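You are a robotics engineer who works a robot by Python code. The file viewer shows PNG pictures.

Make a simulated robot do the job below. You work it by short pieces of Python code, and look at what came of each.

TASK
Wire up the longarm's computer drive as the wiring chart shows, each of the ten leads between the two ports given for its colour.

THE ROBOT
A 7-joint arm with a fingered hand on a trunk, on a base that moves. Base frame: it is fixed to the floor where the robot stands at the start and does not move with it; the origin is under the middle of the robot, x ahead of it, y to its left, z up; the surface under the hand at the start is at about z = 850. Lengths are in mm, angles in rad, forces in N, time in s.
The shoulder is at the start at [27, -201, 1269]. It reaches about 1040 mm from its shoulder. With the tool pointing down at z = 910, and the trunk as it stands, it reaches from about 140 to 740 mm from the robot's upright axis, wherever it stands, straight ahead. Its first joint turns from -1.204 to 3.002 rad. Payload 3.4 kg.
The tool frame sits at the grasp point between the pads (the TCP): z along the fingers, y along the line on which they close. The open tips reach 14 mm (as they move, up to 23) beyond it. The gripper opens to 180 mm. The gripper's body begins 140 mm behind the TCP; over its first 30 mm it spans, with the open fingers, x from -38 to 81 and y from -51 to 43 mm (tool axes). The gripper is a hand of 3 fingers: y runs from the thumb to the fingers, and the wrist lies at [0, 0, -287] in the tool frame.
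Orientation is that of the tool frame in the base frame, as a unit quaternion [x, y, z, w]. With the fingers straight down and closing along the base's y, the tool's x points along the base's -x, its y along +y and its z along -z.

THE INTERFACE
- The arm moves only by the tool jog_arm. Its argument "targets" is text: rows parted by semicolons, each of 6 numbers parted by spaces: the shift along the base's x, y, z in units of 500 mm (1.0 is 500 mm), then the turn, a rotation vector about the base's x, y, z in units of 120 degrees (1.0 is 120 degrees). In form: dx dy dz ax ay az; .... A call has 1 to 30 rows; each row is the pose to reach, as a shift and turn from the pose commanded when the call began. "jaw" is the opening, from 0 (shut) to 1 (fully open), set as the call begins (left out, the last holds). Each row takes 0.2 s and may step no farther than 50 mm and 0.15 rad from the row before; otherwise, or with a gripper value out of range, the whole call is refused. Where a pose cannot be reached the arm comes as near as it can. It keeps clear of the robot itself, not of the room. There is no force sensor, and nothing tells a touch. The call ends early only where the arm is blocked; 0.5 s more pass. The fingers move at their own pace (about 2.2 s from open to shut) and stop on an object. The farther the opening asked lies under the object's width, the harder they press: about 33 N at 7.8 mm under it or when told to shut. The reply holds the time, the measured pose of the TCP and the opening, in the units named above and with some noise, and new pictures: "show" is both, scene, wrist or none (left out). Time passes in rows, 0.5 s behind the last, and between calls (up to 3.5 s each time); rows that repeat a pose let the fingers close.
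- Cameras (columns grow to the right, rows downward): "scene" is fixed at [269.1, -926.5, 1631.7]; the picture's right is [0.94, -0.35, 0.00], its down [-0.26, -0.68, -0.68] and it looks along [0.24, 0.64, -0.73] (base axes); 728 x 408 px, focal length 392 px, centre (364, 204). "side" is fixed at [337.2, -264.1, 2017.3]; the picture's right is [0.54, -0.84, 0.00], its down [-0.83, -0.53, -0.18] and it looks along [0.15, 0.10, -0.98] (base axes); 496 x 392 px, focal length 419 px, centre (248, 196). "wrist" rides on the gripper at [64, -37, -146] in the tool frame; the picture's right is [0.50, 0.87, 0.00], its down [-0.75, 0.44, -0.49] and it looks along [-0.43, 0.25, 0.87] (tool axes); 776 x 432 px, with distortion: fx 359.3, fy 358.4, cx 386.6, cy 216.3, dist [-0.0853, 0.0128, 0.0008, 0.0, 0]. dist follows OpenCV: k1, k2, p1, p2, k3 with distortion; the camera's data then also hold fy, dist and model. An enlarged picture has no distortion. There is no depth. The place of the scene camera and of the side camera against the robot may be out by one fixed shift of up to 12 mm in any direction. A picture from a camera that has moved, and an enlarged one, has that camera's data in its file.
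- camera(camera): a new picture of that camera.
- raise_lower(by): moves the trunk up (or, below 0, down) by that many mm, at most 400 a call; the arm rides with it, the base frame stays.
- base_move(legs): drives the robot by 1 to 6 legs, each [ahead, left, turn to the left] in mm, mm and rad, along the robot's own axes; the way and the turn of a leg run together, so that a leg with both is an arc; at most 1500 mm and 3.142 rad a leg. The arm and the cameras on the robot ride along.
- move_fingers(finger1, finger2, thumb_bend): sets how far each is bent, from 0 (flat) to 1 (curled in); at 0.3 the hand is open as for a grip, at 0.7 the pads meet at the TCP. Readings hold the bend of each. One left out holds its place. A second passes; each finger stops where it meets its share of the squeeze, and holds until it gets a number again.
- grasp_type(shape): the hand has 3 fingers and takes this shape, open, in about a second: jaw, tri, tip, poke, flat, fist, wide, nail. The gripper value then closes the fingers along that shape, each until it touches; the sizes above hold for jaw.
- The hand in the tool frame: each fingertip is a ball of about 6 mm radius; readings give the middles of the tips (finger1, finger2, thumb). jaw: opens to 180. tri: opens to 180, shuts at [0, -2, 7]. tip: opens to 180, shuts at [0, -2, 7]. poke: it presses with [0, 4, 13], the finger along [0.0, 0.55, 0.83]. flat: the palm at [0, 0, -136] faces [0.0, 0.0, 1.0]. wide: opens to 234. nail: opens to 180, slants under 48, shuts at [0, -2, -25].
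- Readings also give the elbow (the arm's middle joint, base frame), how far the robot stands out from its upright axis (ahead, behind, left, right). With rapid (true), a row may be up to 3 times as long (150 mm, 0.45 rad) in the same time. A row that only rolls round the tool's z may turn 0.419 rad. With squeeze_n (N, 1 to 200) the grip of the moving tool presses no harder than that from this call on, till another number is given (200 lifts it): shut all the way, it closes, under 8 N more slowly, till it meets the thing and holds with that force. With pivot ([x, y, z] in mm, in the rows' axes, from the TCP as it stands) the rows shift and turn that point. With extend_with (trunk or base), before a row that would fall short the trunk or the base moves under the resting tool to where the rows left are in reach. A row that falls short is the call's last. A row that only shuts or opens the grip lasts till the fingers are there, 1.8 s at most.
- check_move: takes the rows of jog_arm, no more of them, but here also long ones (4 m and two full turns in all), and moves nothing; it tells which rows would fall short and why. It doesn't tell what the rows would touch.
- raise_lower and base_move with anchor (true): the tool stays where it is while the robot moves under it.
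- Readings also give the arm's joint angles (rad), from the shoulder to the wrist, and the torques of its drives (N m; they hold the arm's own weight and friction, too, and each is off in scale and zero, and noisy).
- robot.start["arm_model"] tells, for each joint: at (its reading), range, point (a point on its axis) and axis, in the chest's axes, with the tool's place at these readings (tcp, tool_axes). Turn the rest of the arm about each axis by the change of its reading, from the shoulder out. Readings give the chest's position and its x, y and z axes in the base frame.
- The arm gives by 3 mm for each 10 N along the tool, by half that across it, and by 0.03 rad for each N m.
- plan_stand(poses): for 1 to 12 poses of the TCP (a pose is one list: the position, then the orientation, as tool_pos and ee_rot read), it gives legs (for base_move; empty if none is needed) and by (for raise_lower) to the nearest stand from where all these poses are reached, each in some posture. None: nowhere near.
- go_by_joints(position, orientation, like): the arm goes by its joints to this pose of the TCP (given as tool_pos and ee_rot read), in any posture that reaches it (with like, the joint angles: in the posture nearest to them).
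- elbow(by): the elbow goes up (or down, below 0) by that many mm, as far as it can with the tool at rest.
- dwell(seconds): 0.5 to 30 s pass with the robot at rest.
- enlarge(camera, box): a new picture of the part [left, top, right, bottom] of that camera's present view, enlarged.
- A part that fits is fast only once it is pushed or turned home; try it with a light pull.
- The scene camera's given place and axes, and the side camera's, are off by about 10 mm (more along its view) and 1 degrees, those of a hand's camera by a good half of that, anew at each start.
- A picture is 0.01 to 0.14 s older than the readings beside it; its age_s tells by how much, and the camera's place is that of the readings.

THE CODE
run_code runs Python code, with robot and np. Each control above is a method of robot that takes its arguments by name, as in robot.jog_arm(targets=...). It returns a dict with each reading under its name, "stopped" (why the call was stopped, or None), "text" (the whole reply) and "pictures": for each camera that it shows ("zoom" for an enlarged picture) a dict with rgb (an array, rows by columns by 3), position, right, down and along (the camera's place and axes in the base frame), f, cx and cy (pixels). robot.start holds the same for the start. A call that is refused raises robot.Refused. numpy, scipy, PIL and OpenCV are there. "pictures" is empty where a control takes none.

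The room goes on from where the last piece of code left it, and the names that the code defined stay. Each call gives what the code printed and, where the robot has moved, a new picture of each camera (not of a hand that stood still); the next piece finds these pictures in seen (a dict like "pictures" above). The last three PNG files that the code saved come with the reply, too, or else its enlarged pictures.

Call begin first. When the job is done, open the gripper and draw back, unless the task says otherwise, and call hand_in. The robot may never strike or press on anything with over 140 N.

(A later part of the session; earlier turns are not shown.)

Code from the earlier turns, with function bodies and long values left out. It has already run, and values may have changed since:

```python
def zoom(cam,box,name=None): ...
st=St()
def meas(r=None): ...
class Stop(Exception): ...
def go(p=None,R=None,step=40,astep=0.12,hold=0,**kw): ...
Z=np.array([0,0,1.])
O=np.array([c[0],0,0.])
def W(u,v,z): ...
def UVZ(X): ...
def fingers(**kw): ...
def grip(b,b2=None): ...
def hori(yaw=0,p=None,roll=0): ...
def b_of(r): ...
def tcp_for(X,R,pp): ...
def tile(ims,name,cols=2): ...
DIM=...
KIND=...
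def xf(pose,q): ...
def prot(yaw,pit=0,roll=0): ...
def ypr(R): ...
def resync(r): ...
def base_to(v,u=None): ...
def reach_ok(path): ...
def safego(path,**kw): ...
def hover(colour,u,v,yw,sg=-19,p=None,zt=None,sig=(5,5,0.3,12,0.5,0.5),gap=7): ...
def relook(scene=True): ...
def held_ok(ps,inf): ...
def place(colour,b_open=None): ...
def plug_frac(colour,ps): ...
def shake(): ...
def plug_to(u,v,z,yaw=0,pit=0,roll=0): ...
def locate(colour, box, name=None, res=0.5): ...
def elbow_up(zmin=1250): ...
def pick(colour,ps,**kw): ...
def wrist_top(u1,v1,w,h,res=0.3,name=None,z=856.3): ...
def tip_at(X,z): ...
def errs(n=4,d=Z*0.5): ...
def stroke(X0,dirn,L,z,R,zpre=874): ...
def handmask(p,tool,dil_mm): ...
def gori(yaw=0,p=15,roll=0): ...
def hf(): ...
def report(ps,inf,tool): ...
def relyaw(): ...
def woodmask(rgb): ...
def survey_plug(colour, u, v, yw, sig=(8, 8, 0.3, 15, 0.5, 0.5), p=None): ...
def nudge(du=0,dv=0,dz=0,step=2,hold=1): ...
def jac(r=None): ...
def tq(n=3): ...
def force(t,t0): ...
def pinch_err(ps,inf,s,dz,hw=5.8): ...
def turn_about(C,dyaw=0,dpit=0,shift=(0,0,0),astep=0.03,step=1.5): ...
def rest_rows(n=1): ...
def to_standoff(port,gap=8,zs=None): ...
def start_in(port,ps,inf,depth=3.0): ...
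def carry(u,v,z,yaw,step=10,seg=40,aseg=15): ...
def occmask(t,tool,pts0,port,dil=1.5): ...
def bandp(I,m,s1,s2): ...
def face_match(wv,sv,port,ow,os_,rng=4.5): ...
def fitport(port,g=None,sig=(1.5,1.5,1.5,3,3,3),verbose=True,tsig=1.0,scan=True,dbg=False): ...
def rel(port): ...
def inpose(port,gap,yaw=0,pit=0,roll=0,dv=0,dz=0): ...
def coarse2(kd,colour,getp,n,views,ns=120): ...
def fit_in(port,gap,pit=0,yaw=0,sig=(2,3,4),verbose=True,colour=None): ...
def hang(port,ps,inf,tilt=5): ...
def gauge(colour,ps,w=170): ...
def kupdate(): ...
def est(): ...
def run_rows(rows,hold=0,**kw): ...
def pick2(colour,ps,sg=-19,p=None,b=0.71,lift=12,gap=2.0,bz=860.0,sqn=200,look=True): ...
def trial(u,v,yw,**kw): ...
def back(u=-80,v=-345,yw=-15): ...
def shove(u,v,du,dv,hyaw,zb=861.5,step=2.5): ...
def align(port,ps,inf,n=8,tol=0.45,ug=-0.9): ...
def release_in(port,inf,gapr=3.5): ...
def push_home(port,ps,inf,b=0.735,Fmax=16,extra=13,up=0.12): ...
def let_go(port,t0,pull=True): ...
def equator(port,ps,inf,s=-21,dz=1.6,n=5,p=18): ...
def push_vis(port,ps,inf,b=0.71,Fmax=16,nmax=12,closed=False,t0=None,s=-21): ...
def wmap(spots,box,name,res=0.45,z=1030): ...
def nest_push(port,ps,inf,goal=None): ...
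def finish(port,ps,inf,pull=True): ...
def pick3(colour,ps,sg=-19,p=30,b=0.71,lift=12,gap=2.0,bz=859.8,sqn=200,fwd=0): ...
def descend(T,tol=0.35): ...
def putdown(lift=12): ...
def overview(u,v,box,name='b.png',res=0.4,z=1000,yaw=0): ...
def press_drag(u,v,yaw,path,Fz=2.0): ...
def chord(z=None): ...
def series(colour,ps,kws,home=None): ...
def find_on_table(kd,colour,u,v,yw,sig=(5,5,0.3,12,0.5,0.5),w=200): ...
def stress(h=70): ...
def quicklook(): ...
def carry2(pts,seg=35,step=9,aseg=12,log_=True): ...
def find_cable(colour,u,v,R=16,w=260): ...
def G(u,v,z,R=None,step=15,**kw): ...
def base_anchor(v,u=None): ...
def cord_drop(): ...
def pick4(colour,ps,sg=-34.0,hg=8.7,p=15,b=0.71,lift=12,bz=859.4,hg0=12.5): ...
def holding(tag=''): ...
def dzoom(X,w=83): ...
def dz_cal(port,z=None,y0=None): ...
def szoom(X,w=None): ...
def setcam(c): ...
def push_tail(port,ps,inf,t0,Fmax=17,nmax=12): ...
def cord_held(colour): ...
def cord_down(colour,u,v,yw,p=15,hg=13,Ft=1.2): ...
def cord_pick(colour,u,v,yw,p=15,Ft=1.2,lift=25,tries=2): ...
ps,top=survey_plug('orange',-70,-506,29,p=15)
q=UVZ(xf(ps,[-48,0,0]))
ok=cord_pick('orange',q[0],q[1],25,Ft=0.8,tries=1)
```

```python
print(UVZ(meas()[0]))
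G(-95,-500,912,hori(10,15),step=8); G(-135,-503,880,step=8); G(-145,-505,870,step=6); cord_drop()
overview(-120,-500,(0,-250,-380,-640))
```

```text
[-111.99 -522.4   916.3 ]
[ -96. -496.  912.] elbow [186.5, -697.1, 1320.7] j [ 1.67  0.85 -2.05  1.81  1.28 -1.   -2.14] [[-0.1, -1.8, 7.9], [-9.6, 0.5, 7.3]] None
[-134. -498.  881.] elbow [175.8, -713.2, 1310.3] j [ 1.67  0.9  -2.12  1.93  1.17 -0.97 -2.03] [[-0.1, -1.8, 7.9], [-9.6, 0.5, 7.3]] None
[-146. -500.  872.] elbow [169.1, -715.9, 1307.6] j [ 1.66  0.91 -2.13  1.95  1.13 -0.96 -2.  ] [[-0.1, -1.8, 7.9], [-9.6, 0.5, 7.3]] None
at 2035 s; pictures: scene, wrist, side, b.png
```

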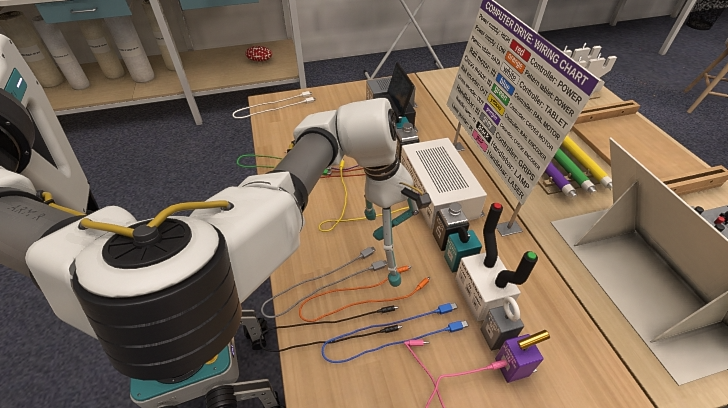

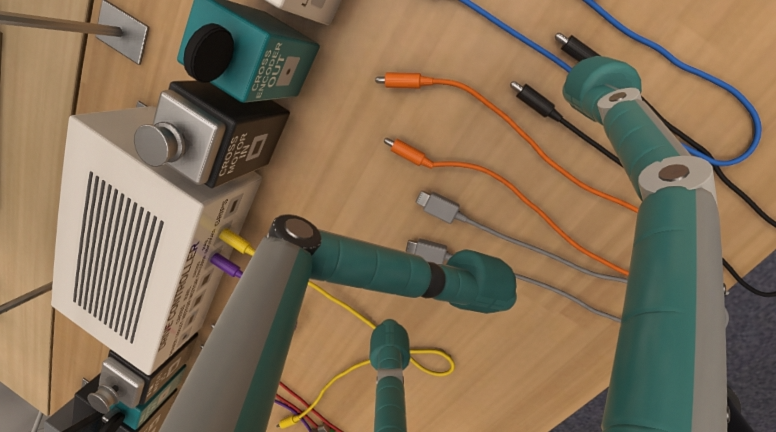

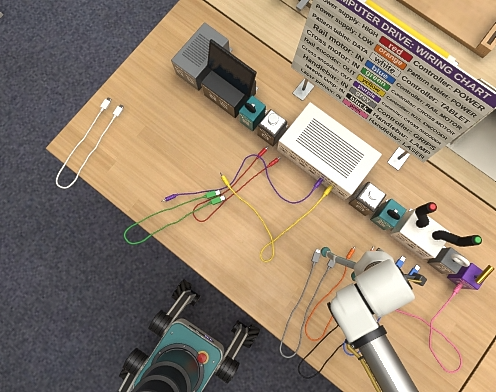

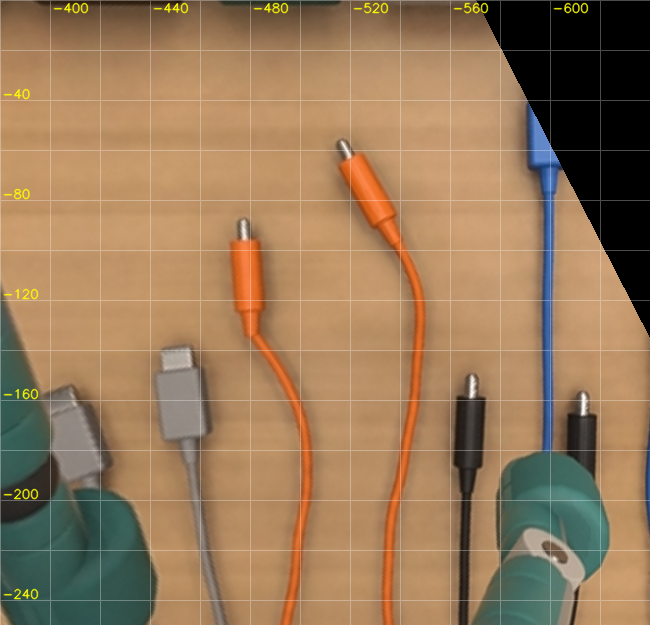

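```python
def jaw(w,**kw):
    r=robot.jog_arm(targets='0 0 0 0 0 0',jaw=w/180,**kw); st.last=r; return r
G(-130,-490,1000,hori(-45,5),step=30); G(-120,-480,1000,hori(-87,0),step=30)
st.last=robot.grasp_type(shape='nail'); jaw(34); jaw(34); print(st.last['fingertips'],st.last['width'])
def nail_pose(ps,s=-14.1,z=875,side=-90):
    yw=ypr(ps[1])[0]; R=hori(yw+side,0); X=xf(ps,[s,0,0]); X[2]=z; return X-R.apply([0,-4.5,-25]),R
ps=(W(-96,-478,856.2),prot(3))
go(*nail_pose(ps,z=885),step=20,hold=1)
ps,im0=find_on_table('barrel','orange',-96,-478,3); ps=(ps[0]+(est()-meas()[0])*[1,1,0],ps[1])
for z in (875,868,863,860):
    p,R=nail_pose(ps,z=z); go(st.p+p-est(),R,step=4)
t0=tq(3)
for k in range(10):
    e=p-est(); go(st.p+e*[.4,.4,0]-Z*0.9,step=2); F=force(tq(2),t0); bz=(est()+R.apply([0,0,-25]))[2]; print('%.1f'%bz,F.round(1))
    if F[2]<-1.5: break
tile([im0,zoom('wrist',[300,120,520,300])],'a.png',2)
```

```text
[-130. -486. 1002.] elbow [207.6, -668.5, 1370.9] j [ 1.82  0.75 -1.96  1.76  1.61 -1.35 -1.28] [[83.3, 47.5, 7.0], [-83.5, 48.1, 7.4]] None
[-120. -474. 1001.] elbow [217.6, -659.9, 1367.9] j [ 1.81  0.72 -1.93  1.65  1.73 -1.36 -0.65] [[83.3, 47.5, 7.0], [-83.5, 48.1, 7.4]] None
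[[20.4, 10.9, -25.5], [-20.0, 11.8, -25.0], [0.2, -22.9, -25.9]] 33.9
orange at [ -96.7 -478.1  855.9] yaw 4.5 inl 0.82 score 301
861.2 [-0.1 -0.4 -0.8]
861.0 [-0.2 -0.4 -2.4]
at 2051 s; pictures: scene, wrist, side, a.png
```

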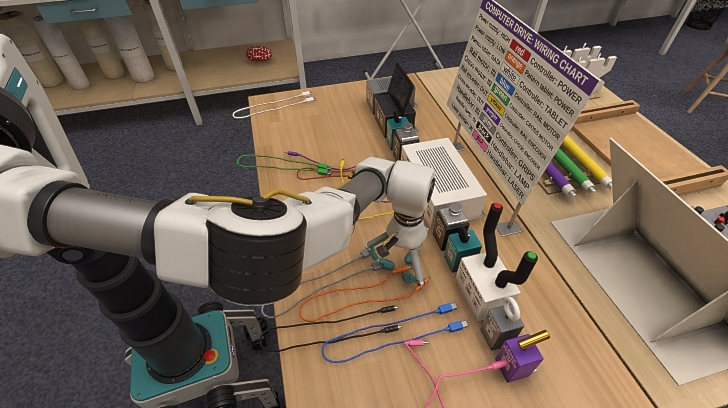

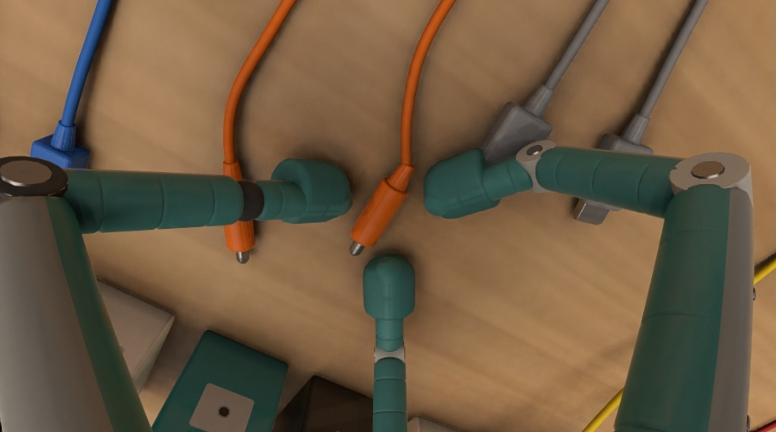

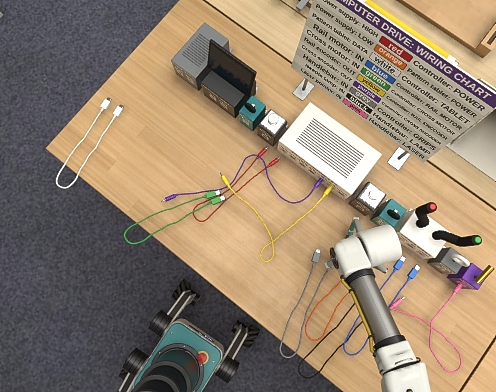

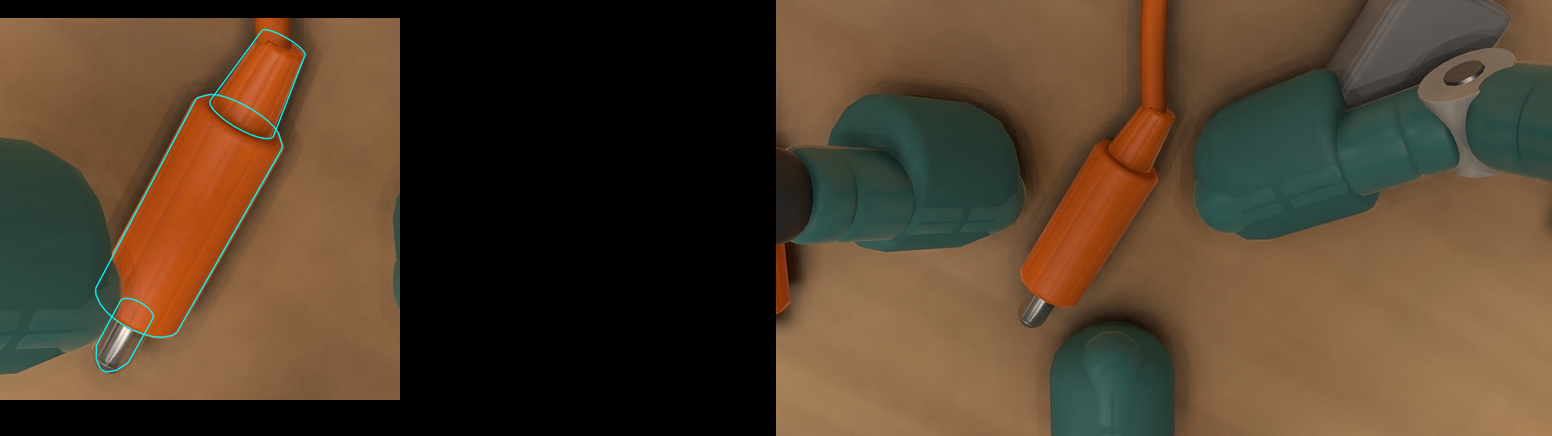

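```python
r=robot.jog_arm(targets='0 0 0 0 0 0',jaw=0,squeeze_n=5); st.last=r; print(r['width'],r['fingertips'])
r=robot.jog_arm(targets='0 0 0 0 0 0;'*4+'0 0 0 0 0 0'); st.last=r; print(r['width'],r['fingertips'],force(tq(2),t0).round(1)); a=zoom('wrist',[300,120,520,300])
go(st.p+Z*24,step=8,hold=1); print(st.last['width'],st.last['fingertips']); b=zoom('wrist',[300,120,520,300])
tile([a,b,szoom(W(-110,-478,870),100)],'a.png',2)
```

```text
10.0 [[5.8, 5.7, -24.3], [-5.6, 5.5, -24.2], [0.4, -16.5, -24.0]]
9.4 [[4.6, 4.9, -24.7], [-5.0, 3.9, -24.4], [0.0, -16.8, -25.6]] [ 1.1 -0.6 -1.1]
9.3 [[4.6, 4.9, -24.7], [-5.0, 3.9, -24.4], [0.0, -16.8, -25.6]]
at 2056 s; pictures: scene, wrist, side, a.png
```

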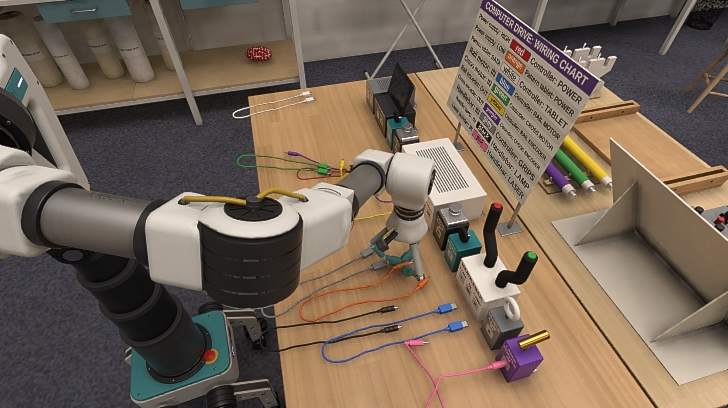

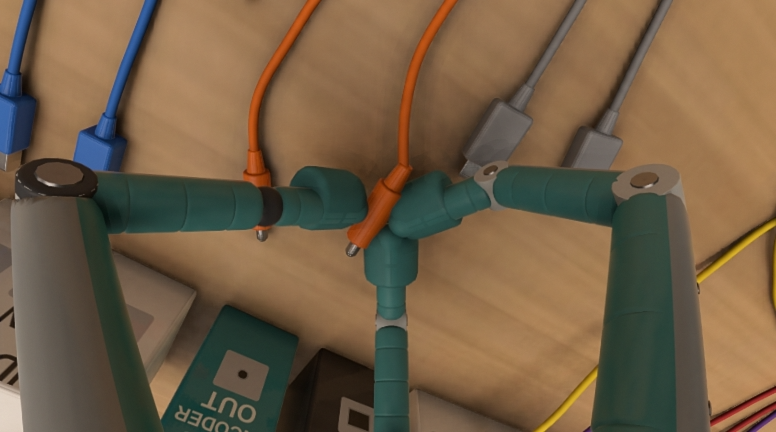

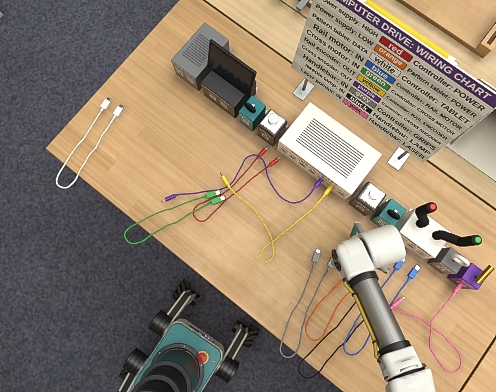

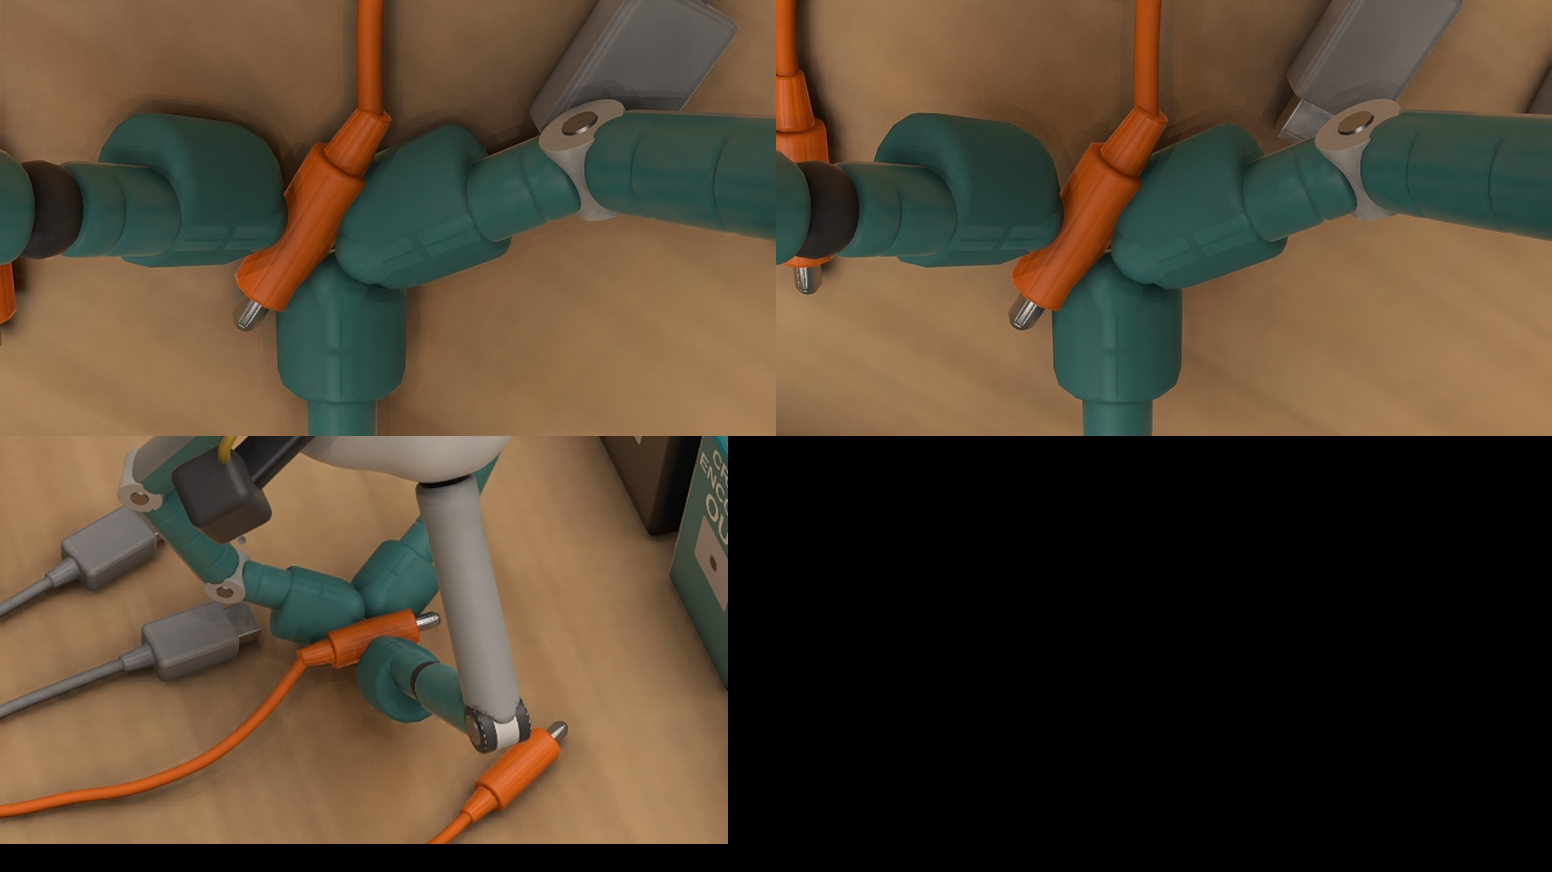

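```python
robot.jog_arm(targets='0 0 0 0 0 0',squeeze_n=8)
G(-150,-490,1000,step=20)
r=robot.raise_lower(by=125); resync(r); print(r['stopped'],UVZ(st.p),r['elbow'],r['fingertips'])
G(-160,-505,1300,step=18)
G(-170,-505,1440,step=15); st.last=robot.dwell(seconds=1.5)
```

```text
[-150. -482. 1002.] elbow [199.4, -678.6, 1370.1] j [ 1.84  0.78 -1.96  1.77  1.71 -1.34 -0.61] [[4.6, 4.9, -24.7], [-3.3, 4.0, -25.5]] None
None [-151.7  -485.06 1060.4 ] [195.6, -690.3, 1364.4] [[4.6, 4.9, -24.7], [-3.3, 4.0, -25.5], [-0.2, -15.3, -25.9]]
[-160. -503. 1302.] elbow [178.1, -675.5, 1486.4] j [ 2.04  0.77 -1.61  1.6   1.92 -1.85 -0.69] [[4.6, 4.9, -24.7], [-3.3, 4.0, -25.5]] None
[-170. -505. 1441.] elbow [150.7, -612.7, 1594.5] j [ 2.39  0.58 -1.89  1.27  2.17 -1.92 -0.86] [[4.6, 4.9, -24.7], [-3.3, 4.0, -25.5]] None
at 2070 s; pictures: scene, wrist, side
```

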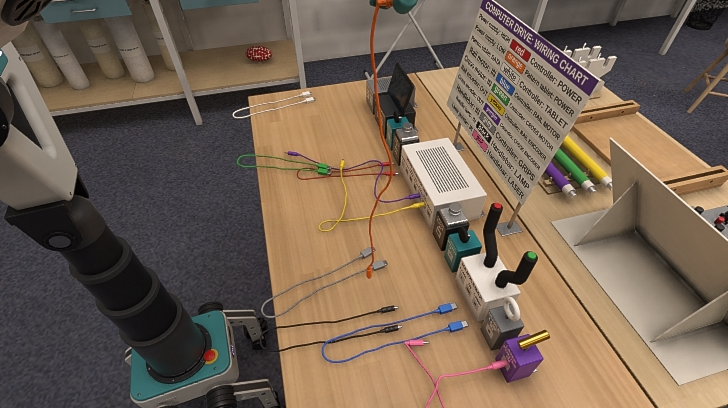

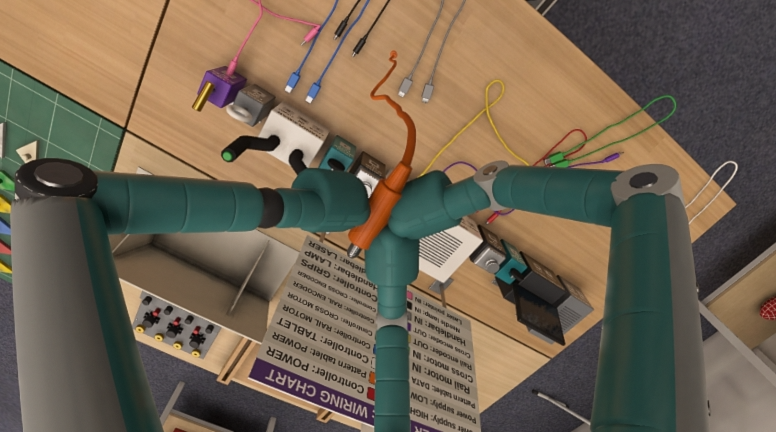

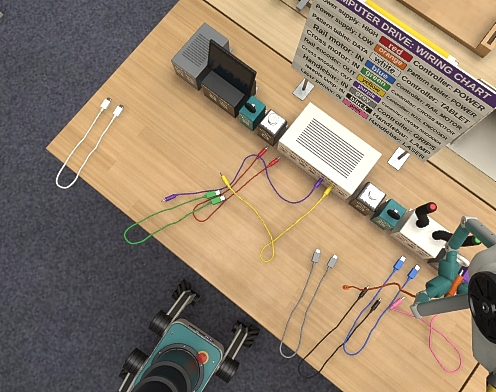

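```python
G(-170,-340,1450,step=15)
base_to(120,u=-760); st.kb=None
G(-110,95,1440,step=10); st.last=robot.dwell(seconds=3)
a=szoom(W(-130,95,880),200)
G(-90,95,1405,step=8); st.last=robot.dwell(seconds=1.5)
tile([a,szoom(W(-130,95,880),200)],'a.png',2)
```

```text
[-168. -339. 1452.] elbow [189.2, -501.4, 1611.9] j [ 2.34  0.26 -1.82  1.09  2.24 -1.89 -0.71] [[4.6, 4.9, -24.7], [-3.3, 4.0, -25.5]] None
base None [-60.2, 194.5, 0.001] (array([-760.45,  119.58]), 0.001) tool [-160.51   88.6  1451.3 ]
[-111.   96. 1440.] elbow [269.8, -27.8, 1586.0] j [ 2.24  0.13 -1.8   0.8   2.14 -1.94 -0.86] [[4.6, 4.9, -24.7], [-3.3, 4.0, -25.5]] None
[ -90.   94. 1405.] elbow [281.8, -25.8, 1568.9] j [ 2.19  0.13 -1.83  0.79  2.13 -1.89 -0.88] [[4.6, 4.9, -24.7], [-3.3, 4.0, -25.5]] None
at 2085 s; pictures: scene, wrist, side, a.png
```

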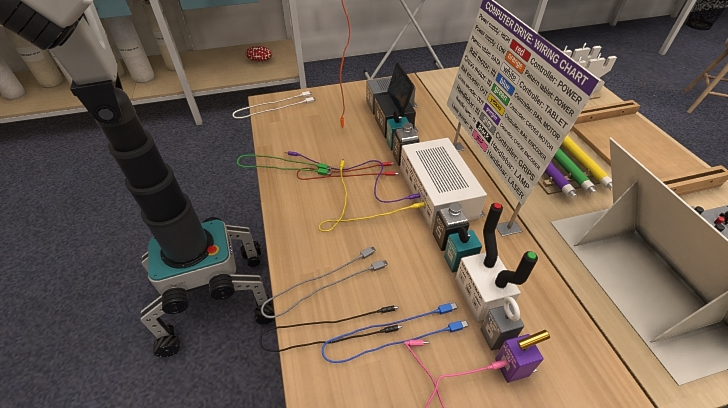

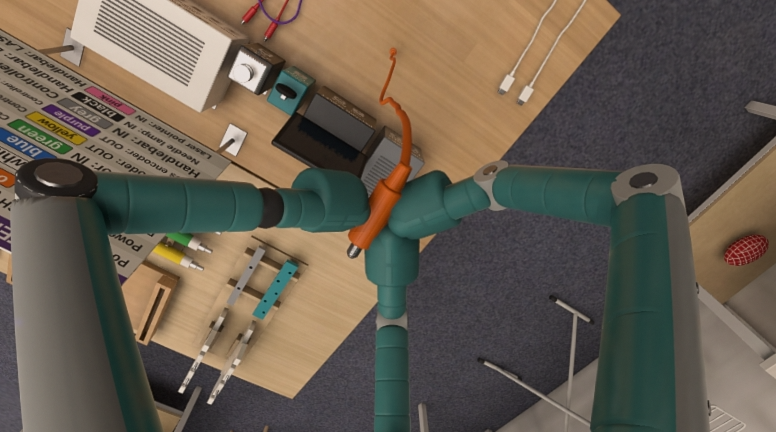

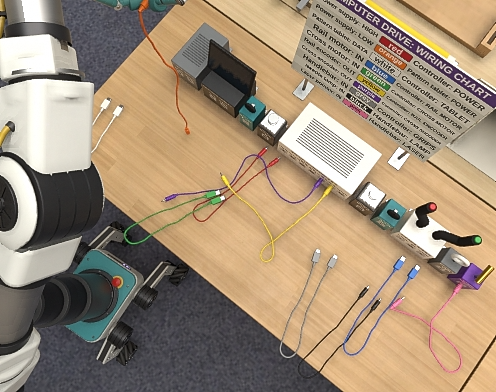

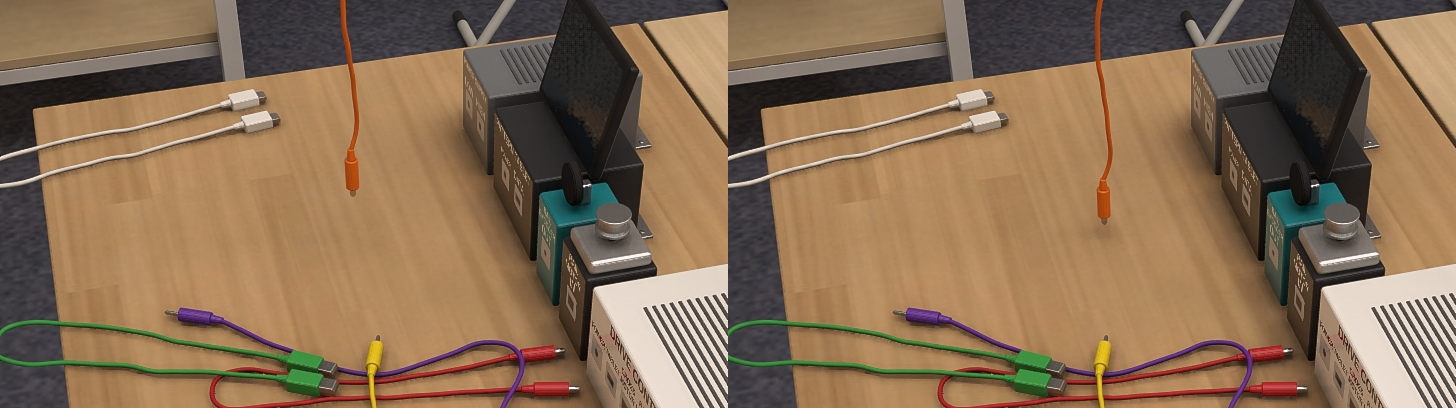

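```python
G(-60,95,1405,step=8); st.last=robot.dwell(seconds=1.5)
G(-150,95,1345,step=12); G(-250,105,1235,step=15)
r=robot.raise_lower(by=-60,anchor=True); resync(r)
G(-300,130,1100,step=15); G(-290,195,980,step=15); G(-200,215,890,step=15); G(-135,215,860,step=10)
```

```text
NOT IN REACH: would fall short: row 1 (row 1: joint 6 at its end (1 is at the shoulder); short by 6.0 mm and 0.0 rad; the last pose is in reach with the trunk moved by 50.0 mm; with extend_with the robot looks for a place from which the rows are in reach)
fingertips at the last pose, as now bent (base frame): [[6
Traceback (most recent call last):
  File "code189", line 1, in <module>
    G(-60,95,1405,step=8); st.last=robot.dwell(seconds=1.5)
    ~^^^^^^^^^^^^^^^^^^^^
  File "code157", line 2, in G
    rows=rows_to([(W(u,v,z),R)],150,0.45); reach_ok(rows[:30]); r=go(W(u,v,z),R,step=step,**kw)
                                           ~~~~~~~~^^^^^^^^^^^
  File "code41", line 6, in reach_ok
    if not t.startswith('every'): print('NOT IN REACH:',t[:300]); raise Stop('reach')
                                                                  ^^^^^^^^^^^^^^^^^^^
Stop: reach
at 2085 s; pictures: scene, wrist, side
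```

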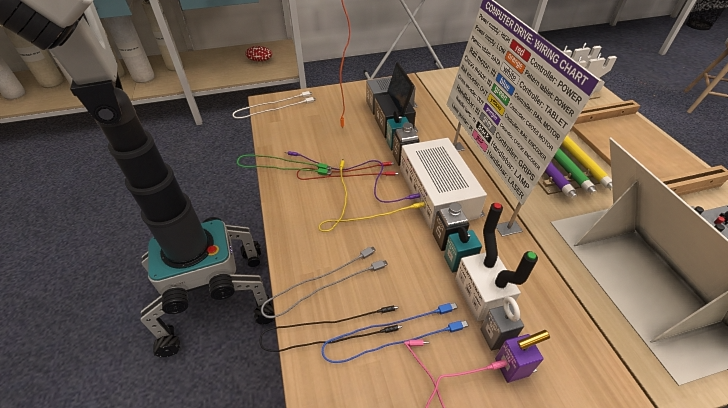

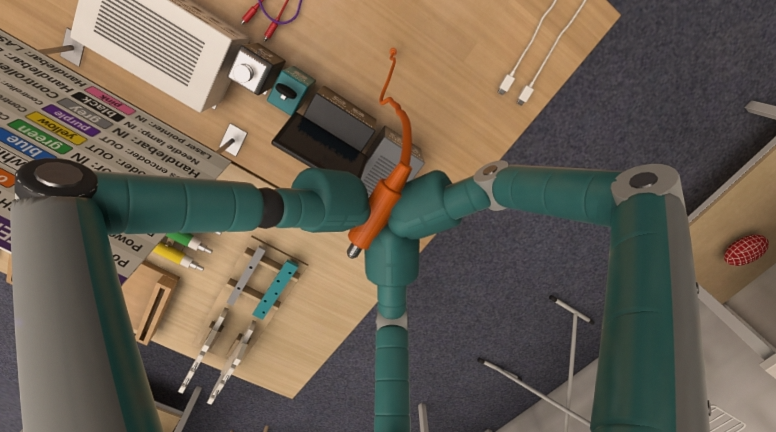

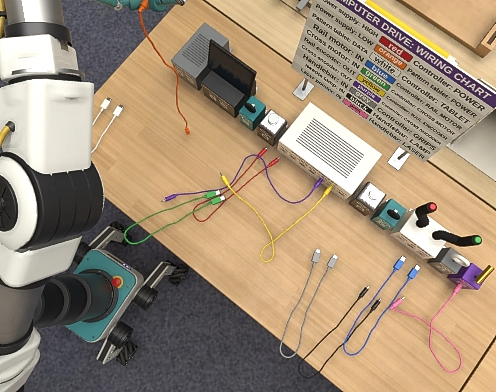

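```python
G(-170,95,1345,step=12); G(-260,105,1235,step=15)
r=robot.raise_lower(by=-60,anchor=True); resync(r)
G(-310,130,1100,step=15); G(-290,195,980,step=15); G(-210,215,890,step=15); G(-150,215,855,step=10); print(st.last['trunk travel left (down, up)'])
```

```text
[-171.   94. 1346.] elbow [249.6, -123.8, 1585.0] j [ 2.29  0.39 -1.88  1.44  2.22 -1.66 -0.57] [[4.6, 4.9, -24.7], [-3.3, 4.0, -25.5]] None
[-259.  106. 1236.] elbow [239.2, -168.4, 1572.6] j [ 2.28  0.52 -1.93  1.94  2.14 -1.4  -0.29] [[4.6, 4.9, -24.7], [-3.3, 4.0, -25.5]] None
[-307.  129. 1100.] elbow [253.0, -159.7, 1501.7] j [ 2.25  0.48 -2.    2.15  2.04 -1.21 -0.1 ] [[4.6, 4.9, -24.7], [-3.3, 4.0, -25.5]] None
[-289.  195.  980.] elbow [315.4, -83.0, 1440.4] j [ 2.03  0.27 -2.1   2.02  1.82 -1.05  0.01] [[4.6, 4.9, -24.7], [-3.3, 4.0, -25.5]] None
[-211.  214.  890.] elbow [341.7, -42.6, 1369.8] j [ 1.82  0.16 -2.17  1.69  1.78 -1.   -0.16] [[4.6, 4.9, -24.7], [-3.3, 4.0, -25.5]] None
[-150.  214.  856.] elbow [350.2, -22.7, 1323.1] j [ 1.71  0.11 -2.16  1.41  1.82 -1.04 -0.35] [[4.6, 4.9, -24.7], [-3.3, 4.0, -25.5]] None
[-399.0, 143.0]
at 2103 s; pictures: scene, wrist, side
```

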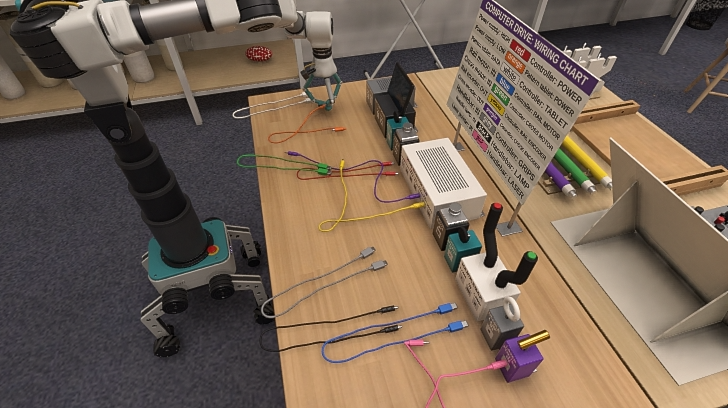

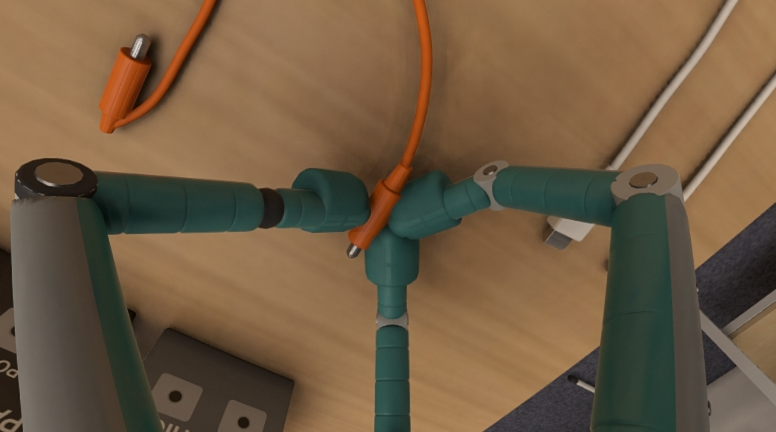

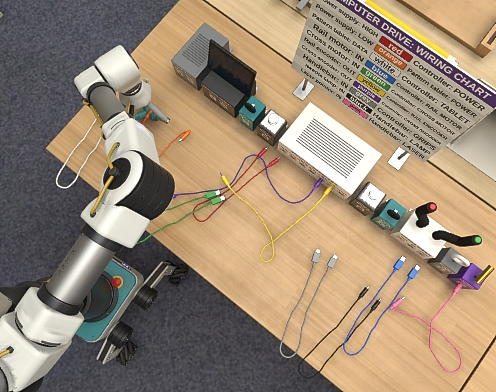

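```python
G(-125,215,846,step=8); G(-125,215,839,step=3); jaw(32); jaw(32); G(-135,215,880,step=12)
def to_b1():
    robot.jog_arm(targets='0 0 0 0 0 0',squeeze_n=200)
    st.last=robot.grasp_type(shape='jaw'); fingers(thumb_bend=1.0); st.last=robot.dwell(seconds=1.0); fingers(thumb_bend=1.0); grip(b_of(42)); print(st.last['fingertips'])
G(-170,180,990,step=25); to_b1(); G(-150,190,990,hori(0,15),step=25)
base_to(100); st.kb=None; elbow_up(1280)
overview(-150,160,(20,-400,380,-20))
```

```text
[-126.  213.  847.] elbow [353.8, -10.1, 1300.2] j [ 1.66  0.08 -2.13  1.28  1.83 -1.07 -0.44] [[4.6, 4.9, -24.7], [-3.3, 4.0, -25.5]] None
[-126.  214.  839.] elbow [351.4, -10.4, 1296.4] j [ 1.65  0.08 -2.14  1.27  1.82 -1.06 -0.44] [[4.6, 4.9, -24.7], [-3.3, 4.0, -25.5]] None
[-136.  214.  880.] elbow [348.8, -23.2, 1331.2] j [ 1.72  0.11 -2.12  1.37  1.83 -1.09 -0.39] [[19.8, 10.7, -25.3], [-20.6, 12.5, -24.9]] None
[-168.  178.  990.] elbow [324.8, -76.1, 1412.7] j [ 1.95  0.26 -2.08  1.64  1.92 -1.16 -0.34] [[19.8, 10.7, -25.3], [-20.6, 12.5, -24.9]] None
[[38.6, 21.8, 7.5], [-37.5, 20.9, 6.6], [-0.3, 53.7, -37.7]]
[-150.  189.  989.] elbow [323.7, -90.9, 1414.2] j [ 1.95  0.29 -2.11  1.84  1.53 -1.08 -1.51] [[36.8, 22.2, 7.9], [-37.5, 20.9, 6.6]] None
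base None [18.9, 168.1, -0.004] (array([-679.12,  101.16]), -0.004) tool [-69.31 167.65 989.3 ]
at 2127 s; pictures: scene, wrist, side, b.png
```

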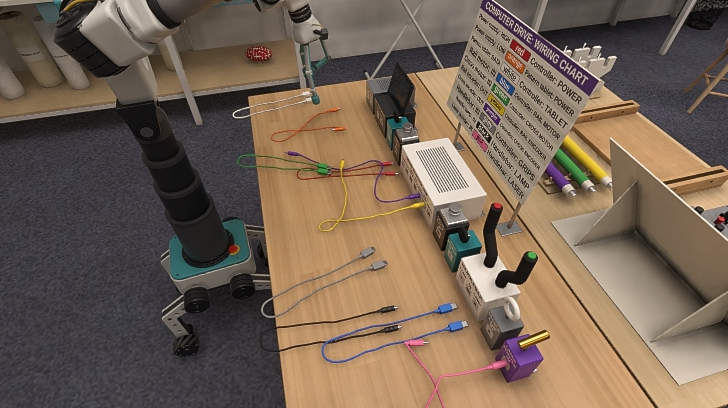

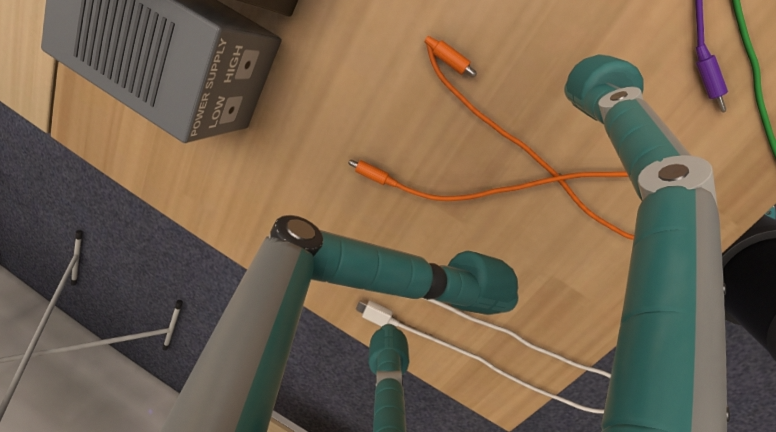

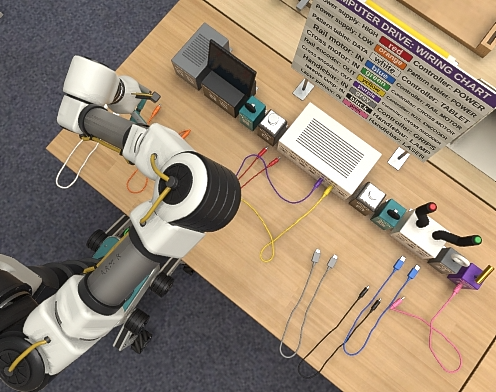

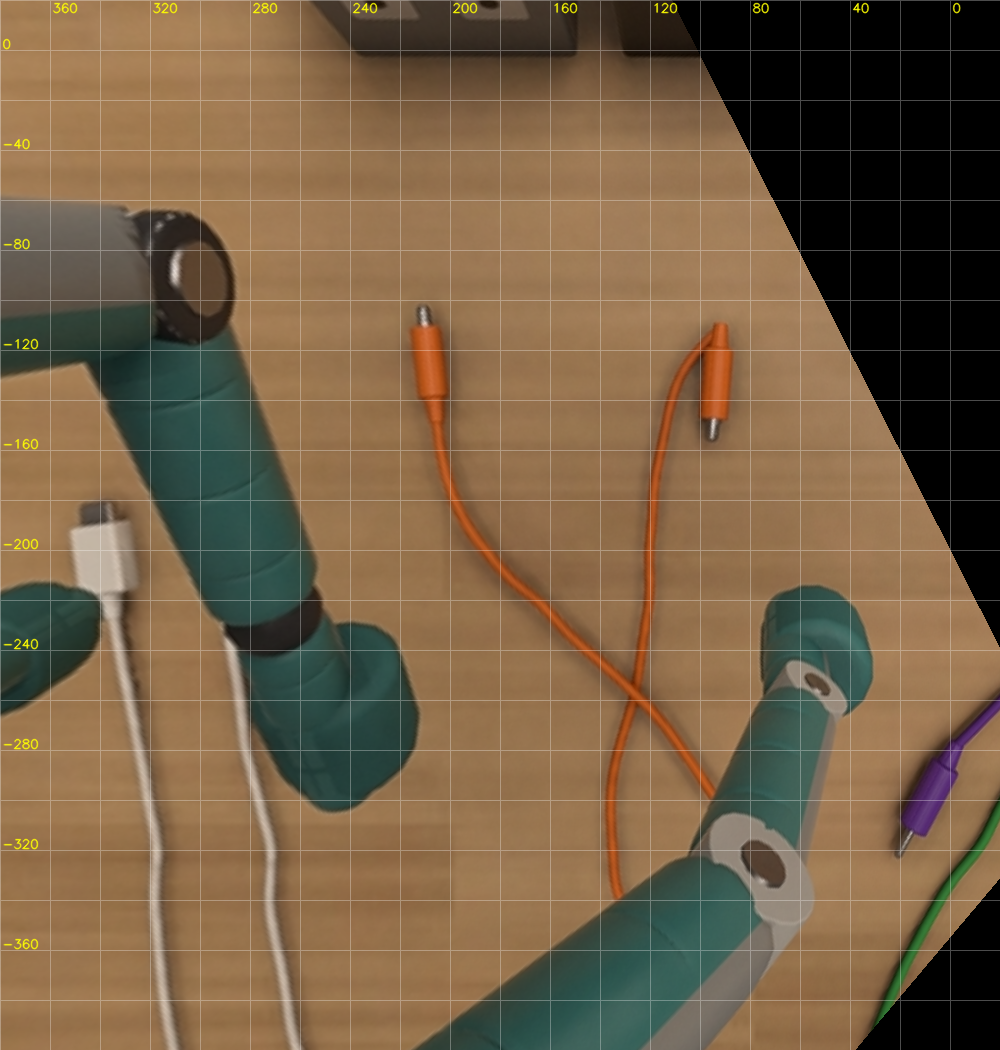

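```python
ps,top=survey_plug('orange',-111,210,6,p=15)
ps2,ims=pick4('orange',ps)
go(st.p+Z*15,step=8); print(quicklook())
carry2([(-50,215.7,889,0)],log_=True)
ps,im=relook()
ps,inf,im=to_standoff('ps_low',gap=8)
ps,inf,ims2=align('ps_low',ps,inf)
tile([ims[1],im]+ims2[-1:],'a.png',1)
```

```text
orange at [-110.3  210.3  855.6] yaw 7.3 inl 0.76 score 305
  blocked area left/right mm2 [0.0, 0.0]
orange at [-110.4  211.   855.4] yaw 7.1 inl 0.78 score 325
err [-0.3 -0.4  0.2] rise -0.2 closed [[4.9, -0.5, 6.6], [-5.1, -0.6, 5.2]] lifted [[5.4, 2.3, 7.0], [-4.8, 2.3, 6.3]]
plug [-106.3  209.8  868.7] ypr [7.7 6.2 0. ] inl 0.84 balls [-35.6  -5.3   5.6] [-35.7   4.9   6.3]
frac 0.82 relyaw 0.3
0.19947535988617787
relyaw [0.1, 0.0]
plug [-50.4 215.  887.4] ypr [ 0.6  5.7 -0.3] inl 0.85 balls [-35.6  -5.1   5.2] [-35.6   5.1   6. ]
tip [-7.1  1.8 -3.3] root [-16.6   1.8  -3.1] ypr [ 0.3 -1.2 -0.3] inl 0.86 ncc 0.65 dt [ 2.1 -0.1 -1.5] [-0.1  0.1] balls [-35.6  -5.2   5.5] [-35.6   5.    6.3]
tip [-4.  -0.9  1.1] root [-13.5  -0.9   1.4] ypr [ 0.3 -1.4 -0.3] inl 0.85 ncc 0.61 dt [ 1.5 -0.4 -0.5] [-0.1  0. ] balls [-35.8  -5.2   5.6] [-35.8   5.    6.3]
tip [-3.4  0.2  0.1] root [-12.9   0.2   0.4] ypr [ 0.3 -1.4 -0.3] inl 0.83 ncc 0.60 dt [ 1.1  0.  -0.7] [-0.1  0. ] balls [-35.8  -5.3   5.9] [-35.8   4.9   6.6]
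tip [-2.4 -0.6 -0. ] root [-11.9  -0.6   0.2] ypr [ 0.2 -1.3 -0.3] inl 0.86 ncc 0.58 dt [ 2.  -0.7 -1.2] [-0.1  0.1] balls [-35.8  -5.6   6.5] [-35.8   4.6   7.2]
tip [-0.6 -0.3 -0.3] root [-10.1  -0.3  -0.1] ypr [ 0.1 -1.  -0.3] inl 0.85 ncc 0.57 dt [ 1.7 -1.2  0.3] [-0.1  0.1] balls [-35.9  -5.6   6.5] [-35.9   4.6   7.2]
at 2149 s; pictures: scene, wrist, side, a.png
```

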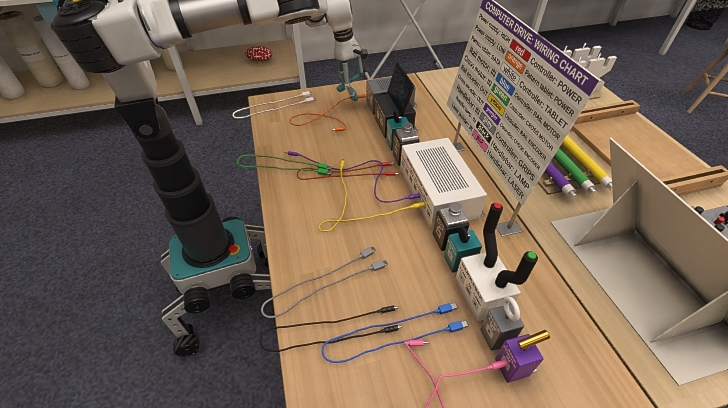

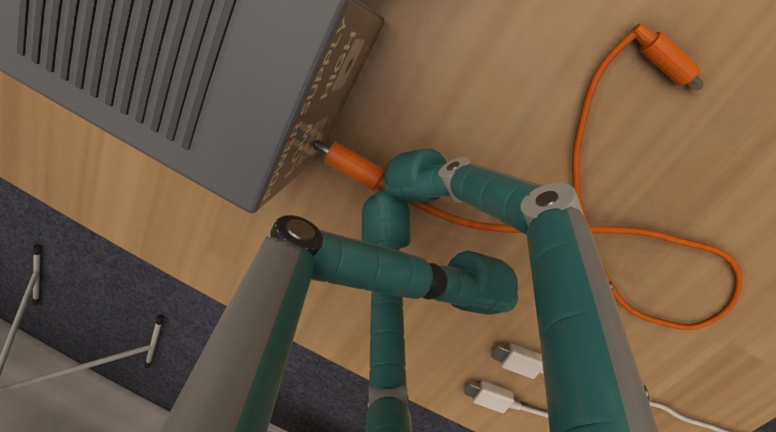

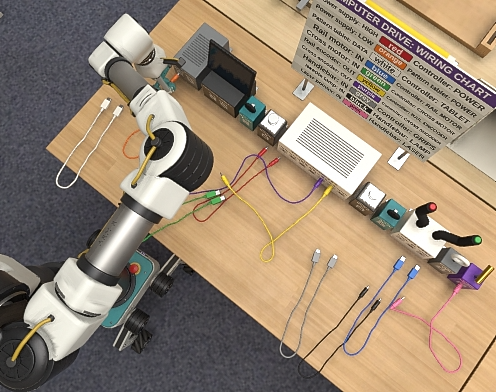

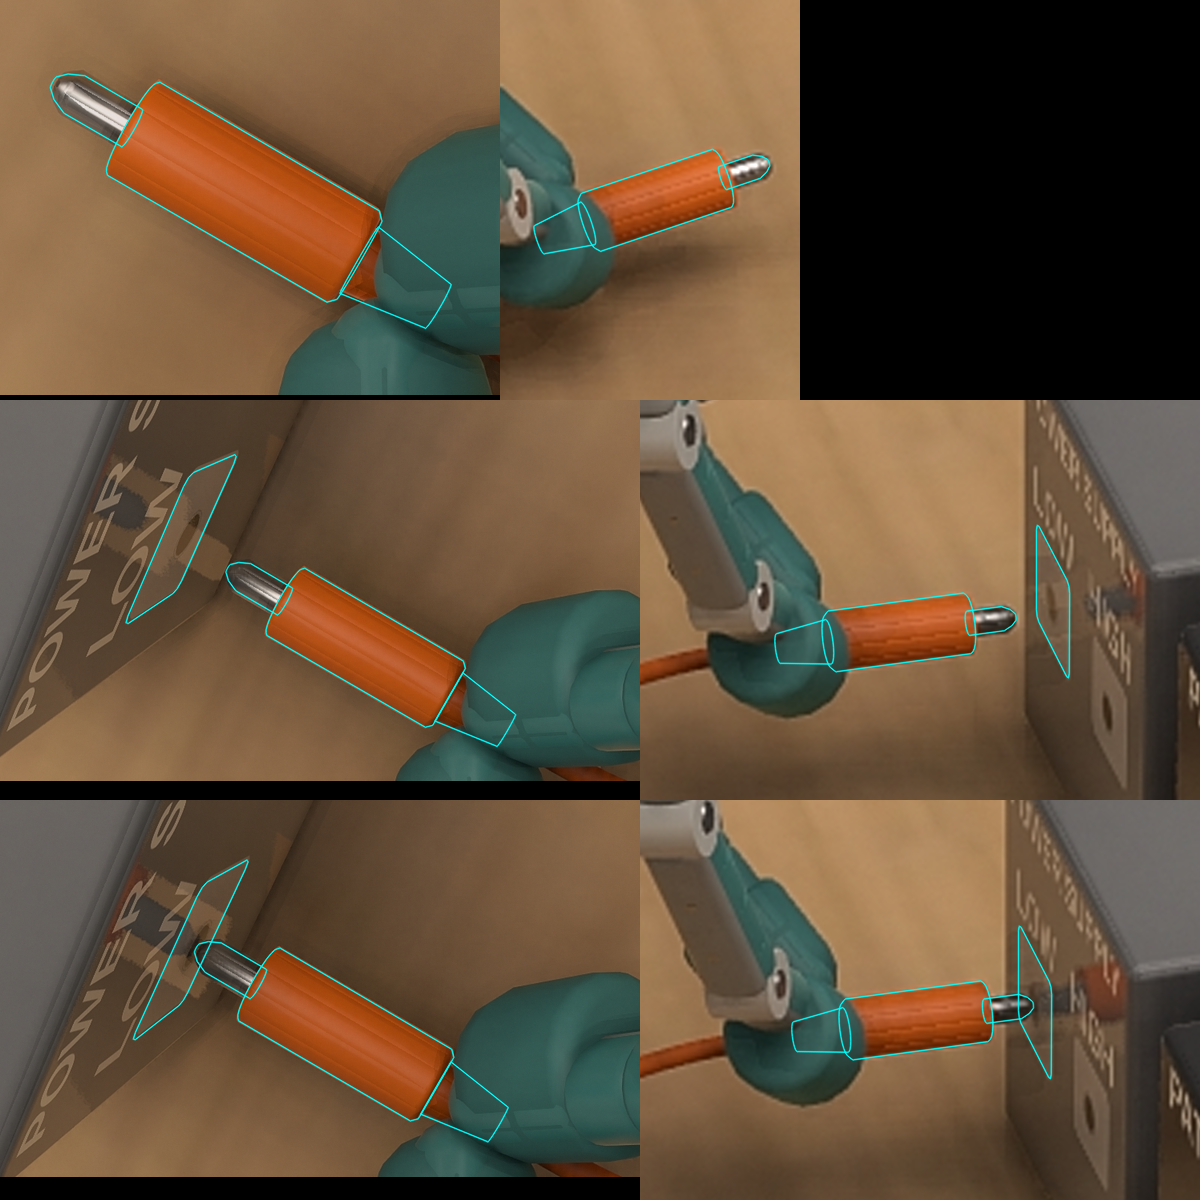

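```python
def enter(port,ps,inf,goal=None,Fmax=9,n=10):
    d=DIM[KIND[st.colour]]; goal=goal or min(7.0,d['ml']-2.5); t0=tq(3); ims=[]
    for k in range(4):
        t=inf['tip']
        if t[0]>1.3: break
        c=0.5 if t[0]<0.5 else 0; nudge(1.5,-c*t[1],-c*t[2],step=1); F=force(tq(2),t0)
        ps,inf,im=fitport(port,sig=(1.5,.7,.7,2,2,2)); print('     F',F.round(1),st.last['fingertips'][:2]); ims.append(im)
        if F[0]>2.5 and inf['tip'][0]<1.2: tile(ims[-2:],'a.png',1); raise Stop('not entering')
    gap=d['ml']-inf['tip'][0]; y,pit,_=ypr(ps[1]); s0=None
    for k in range(n):
        L=gap+33; nudge(1.6,np.clip(L*np.radians(y)*0.5,-1,1),np.clip(L*np.radians(pit)*0.3,-.7,.7)-0.1,step=1); F=force(tq(2),t0); f=st.last['fingertips'][:2]
        ps,inf,im=fit_in(port,gap-0.9,pit,y,sig=(1.2,2,3)); ims.append(im); print('     F',F.round(1),f)
        gap,pit,y=inf['gap'],inf['pit'],inf['yaw']; sb=np.mean([q[0] for q in inf['balls']]); s0=s0 or sb
        if F[0]>Fmax or abs(pit)>7 or abs(y)>6 or d['ml']-gap>goal or sb>s0+3.5: break
    return ps,inf,ims,t0
ps,inf,ims,t0=enter('ps_low',ps,inf)
tile(ims[-2:],'a.png',1)
```

```text
tip [ 0.5 -0.5 -0.2] root [-9.  -0.3  0. ] ypr [-1.2 -1.6 -0.3] inl 0.87 ncc 0.55 dt [ 1.  -0.1  0.7] [-0.1  0.1] balls [-35.3  -5.4   6.4] [-35.6   4.8   7.1]
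     F [0.3 0.3 1.1] [[5.4, 2.3, 7.0], [-4.8, 2.3, 6.3]]
tip [ 0.7 -1.1  0.2] root [-8.8 -0.9  0.4] ypr [-1.4 -1.4 -0.3] inl 0.96 ncc 0.57 dt [ 0.8 -0.3 -0.4] [-0.1  0. ] balls [-35.   -5.    6.3] [-35.9   5.    7.7]
     F [1.3 0.4 0.3] [[4.9, 2.7, 7.4], [-5.1, 3.2, 6.0]]
tip [ 1.2 -0.8 -0. ] root [-8.3 -0.4  0.2] ypr [-1.8 -1.2 -0.3] inl 0.97 ncc 0.51 dt [ 1.8 -0.6  0.1] [-0.1  0.1] balls [-34.5  -5.    6.7] [-35.5   4.9   8. ]
     F [1.8 0.1 0.1] [[4.9, 2.7, 7.4], [-5.1, 3.2, 6.0]]
tip [ 1.7 -1.1  0.2] root [-7.7 -0.7  0.4] ypr [-2.  -0.9 -0.3] inl 0.97 ncc 0.55 dt [ 1.7 -1.3 -0.3] [-0.1  0. ] balls [-35.7  -4.7   7.1] [-36.    4.9   8.1]
     F [ 2.9  0.1 -0.1] [[4.4, 4.8, 7.1], [-5.2, 4.6, 6.1]]
gap 7.5 depth 2.0 yaw -1.2 pit -1.1 roll -0.0 off [-0.9 -0.2] inl 0.96 ncc 0.56 score 257 dt [ 1.5 -1.2  0.2] balls [-35.7  -4.4   6.6] [-35.8   5.2   7.6]
     F [ 3.6  0.  -0.2] [[4.4, 4.8, 7.1], [-5.2, 4.6, 6.1]]
gap 6.9 depth 2.6 yaw -1.3 pit -0.2 roll -0.0 off [-1.  -0.2] inl 0.98 ncc 0.53 score 272 dt [ 1.7 -0.8 -0.3] balls [-34.7  -5.1   6.6] [-35.    5.3   8. ]
     F [4.1 0.1 0.6] [[5.2, 4.9, 6.9], [-5.2, 4.8, 5.5]]
gap 6.7 depth 2.8 yaw -0.3 pit -0.1 roll -0.0 off [-1.1 -0.2] inl 0.97 ncc 0.46 score 247 dt [1.4 0.4 0. ] balls [-34.6  -4.8   5.6] [-34.9   6.3   8.1]
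     F [ 6.1 -0.2  0.3] [[4.9, 5.9, 7.9], [-6.1, 5.8, 5.3]]
gap 5.8 depth 3.7 yaw 0.0 pit 0.6 roll 0.0 off [-1.  -0.2] inl 0.98 ncc 0.43 score 239 dt [ 1.1 -1.1  0.4] balls [-34.4  -4.9   6.6] [-34.8   5.2   7.4]
     F [ 6.8 -0.1  0.4] [[4.9, 6.5, 7.4], [-5.2, 6.9, 6.5]]
gap 5.6 depth 3.9 yaw -0.4 pit 0.9 roll 0.0 off [-1.  -0.2] inl 0.97 ncc 0.48 score 252 dt [ 0.9 -0.9  0.4] balls [-33.7  -4.8   6.2] [-34.3   5.3   7.1]
     F [7.1 0.3 0.2] [[4.9, 6.5, 7.4], [-5.2, 6.9, 6.5]]
gap 5.4 depth 4.1 yaw -0.9 pit 2.1 roll 0.0 off [-0.8 -0.2] inl 0.99 ncc 0.40 score 272 dt [ 2.  -1.  -0.1] balls [-34.2  -4.5   6.6] [-33.1   5.4   6.7]
     F [ 7.8 -0.3  0. ] [[4.7, 8.1, 6.5], [-5.2, 6.9, 6.5]]
gap 5.0 depth 4.5 yaw 0.3 pit 3.1 roll 0.0 off [-0.9 -0.2] inl 0.98 ncc 0.37 score 251 dt [ 1.9 -0.2  0.4] balls [-33.4  -5.3   7.1] [-34.    4.8   8.2]
     F [ 9.5 -0.1  0.5] [[5.3, 8.4, 6.9], [-4.8, 9.0, 5.7]]
at 2164 s; pictures: scene, wrist, side, a.png
```

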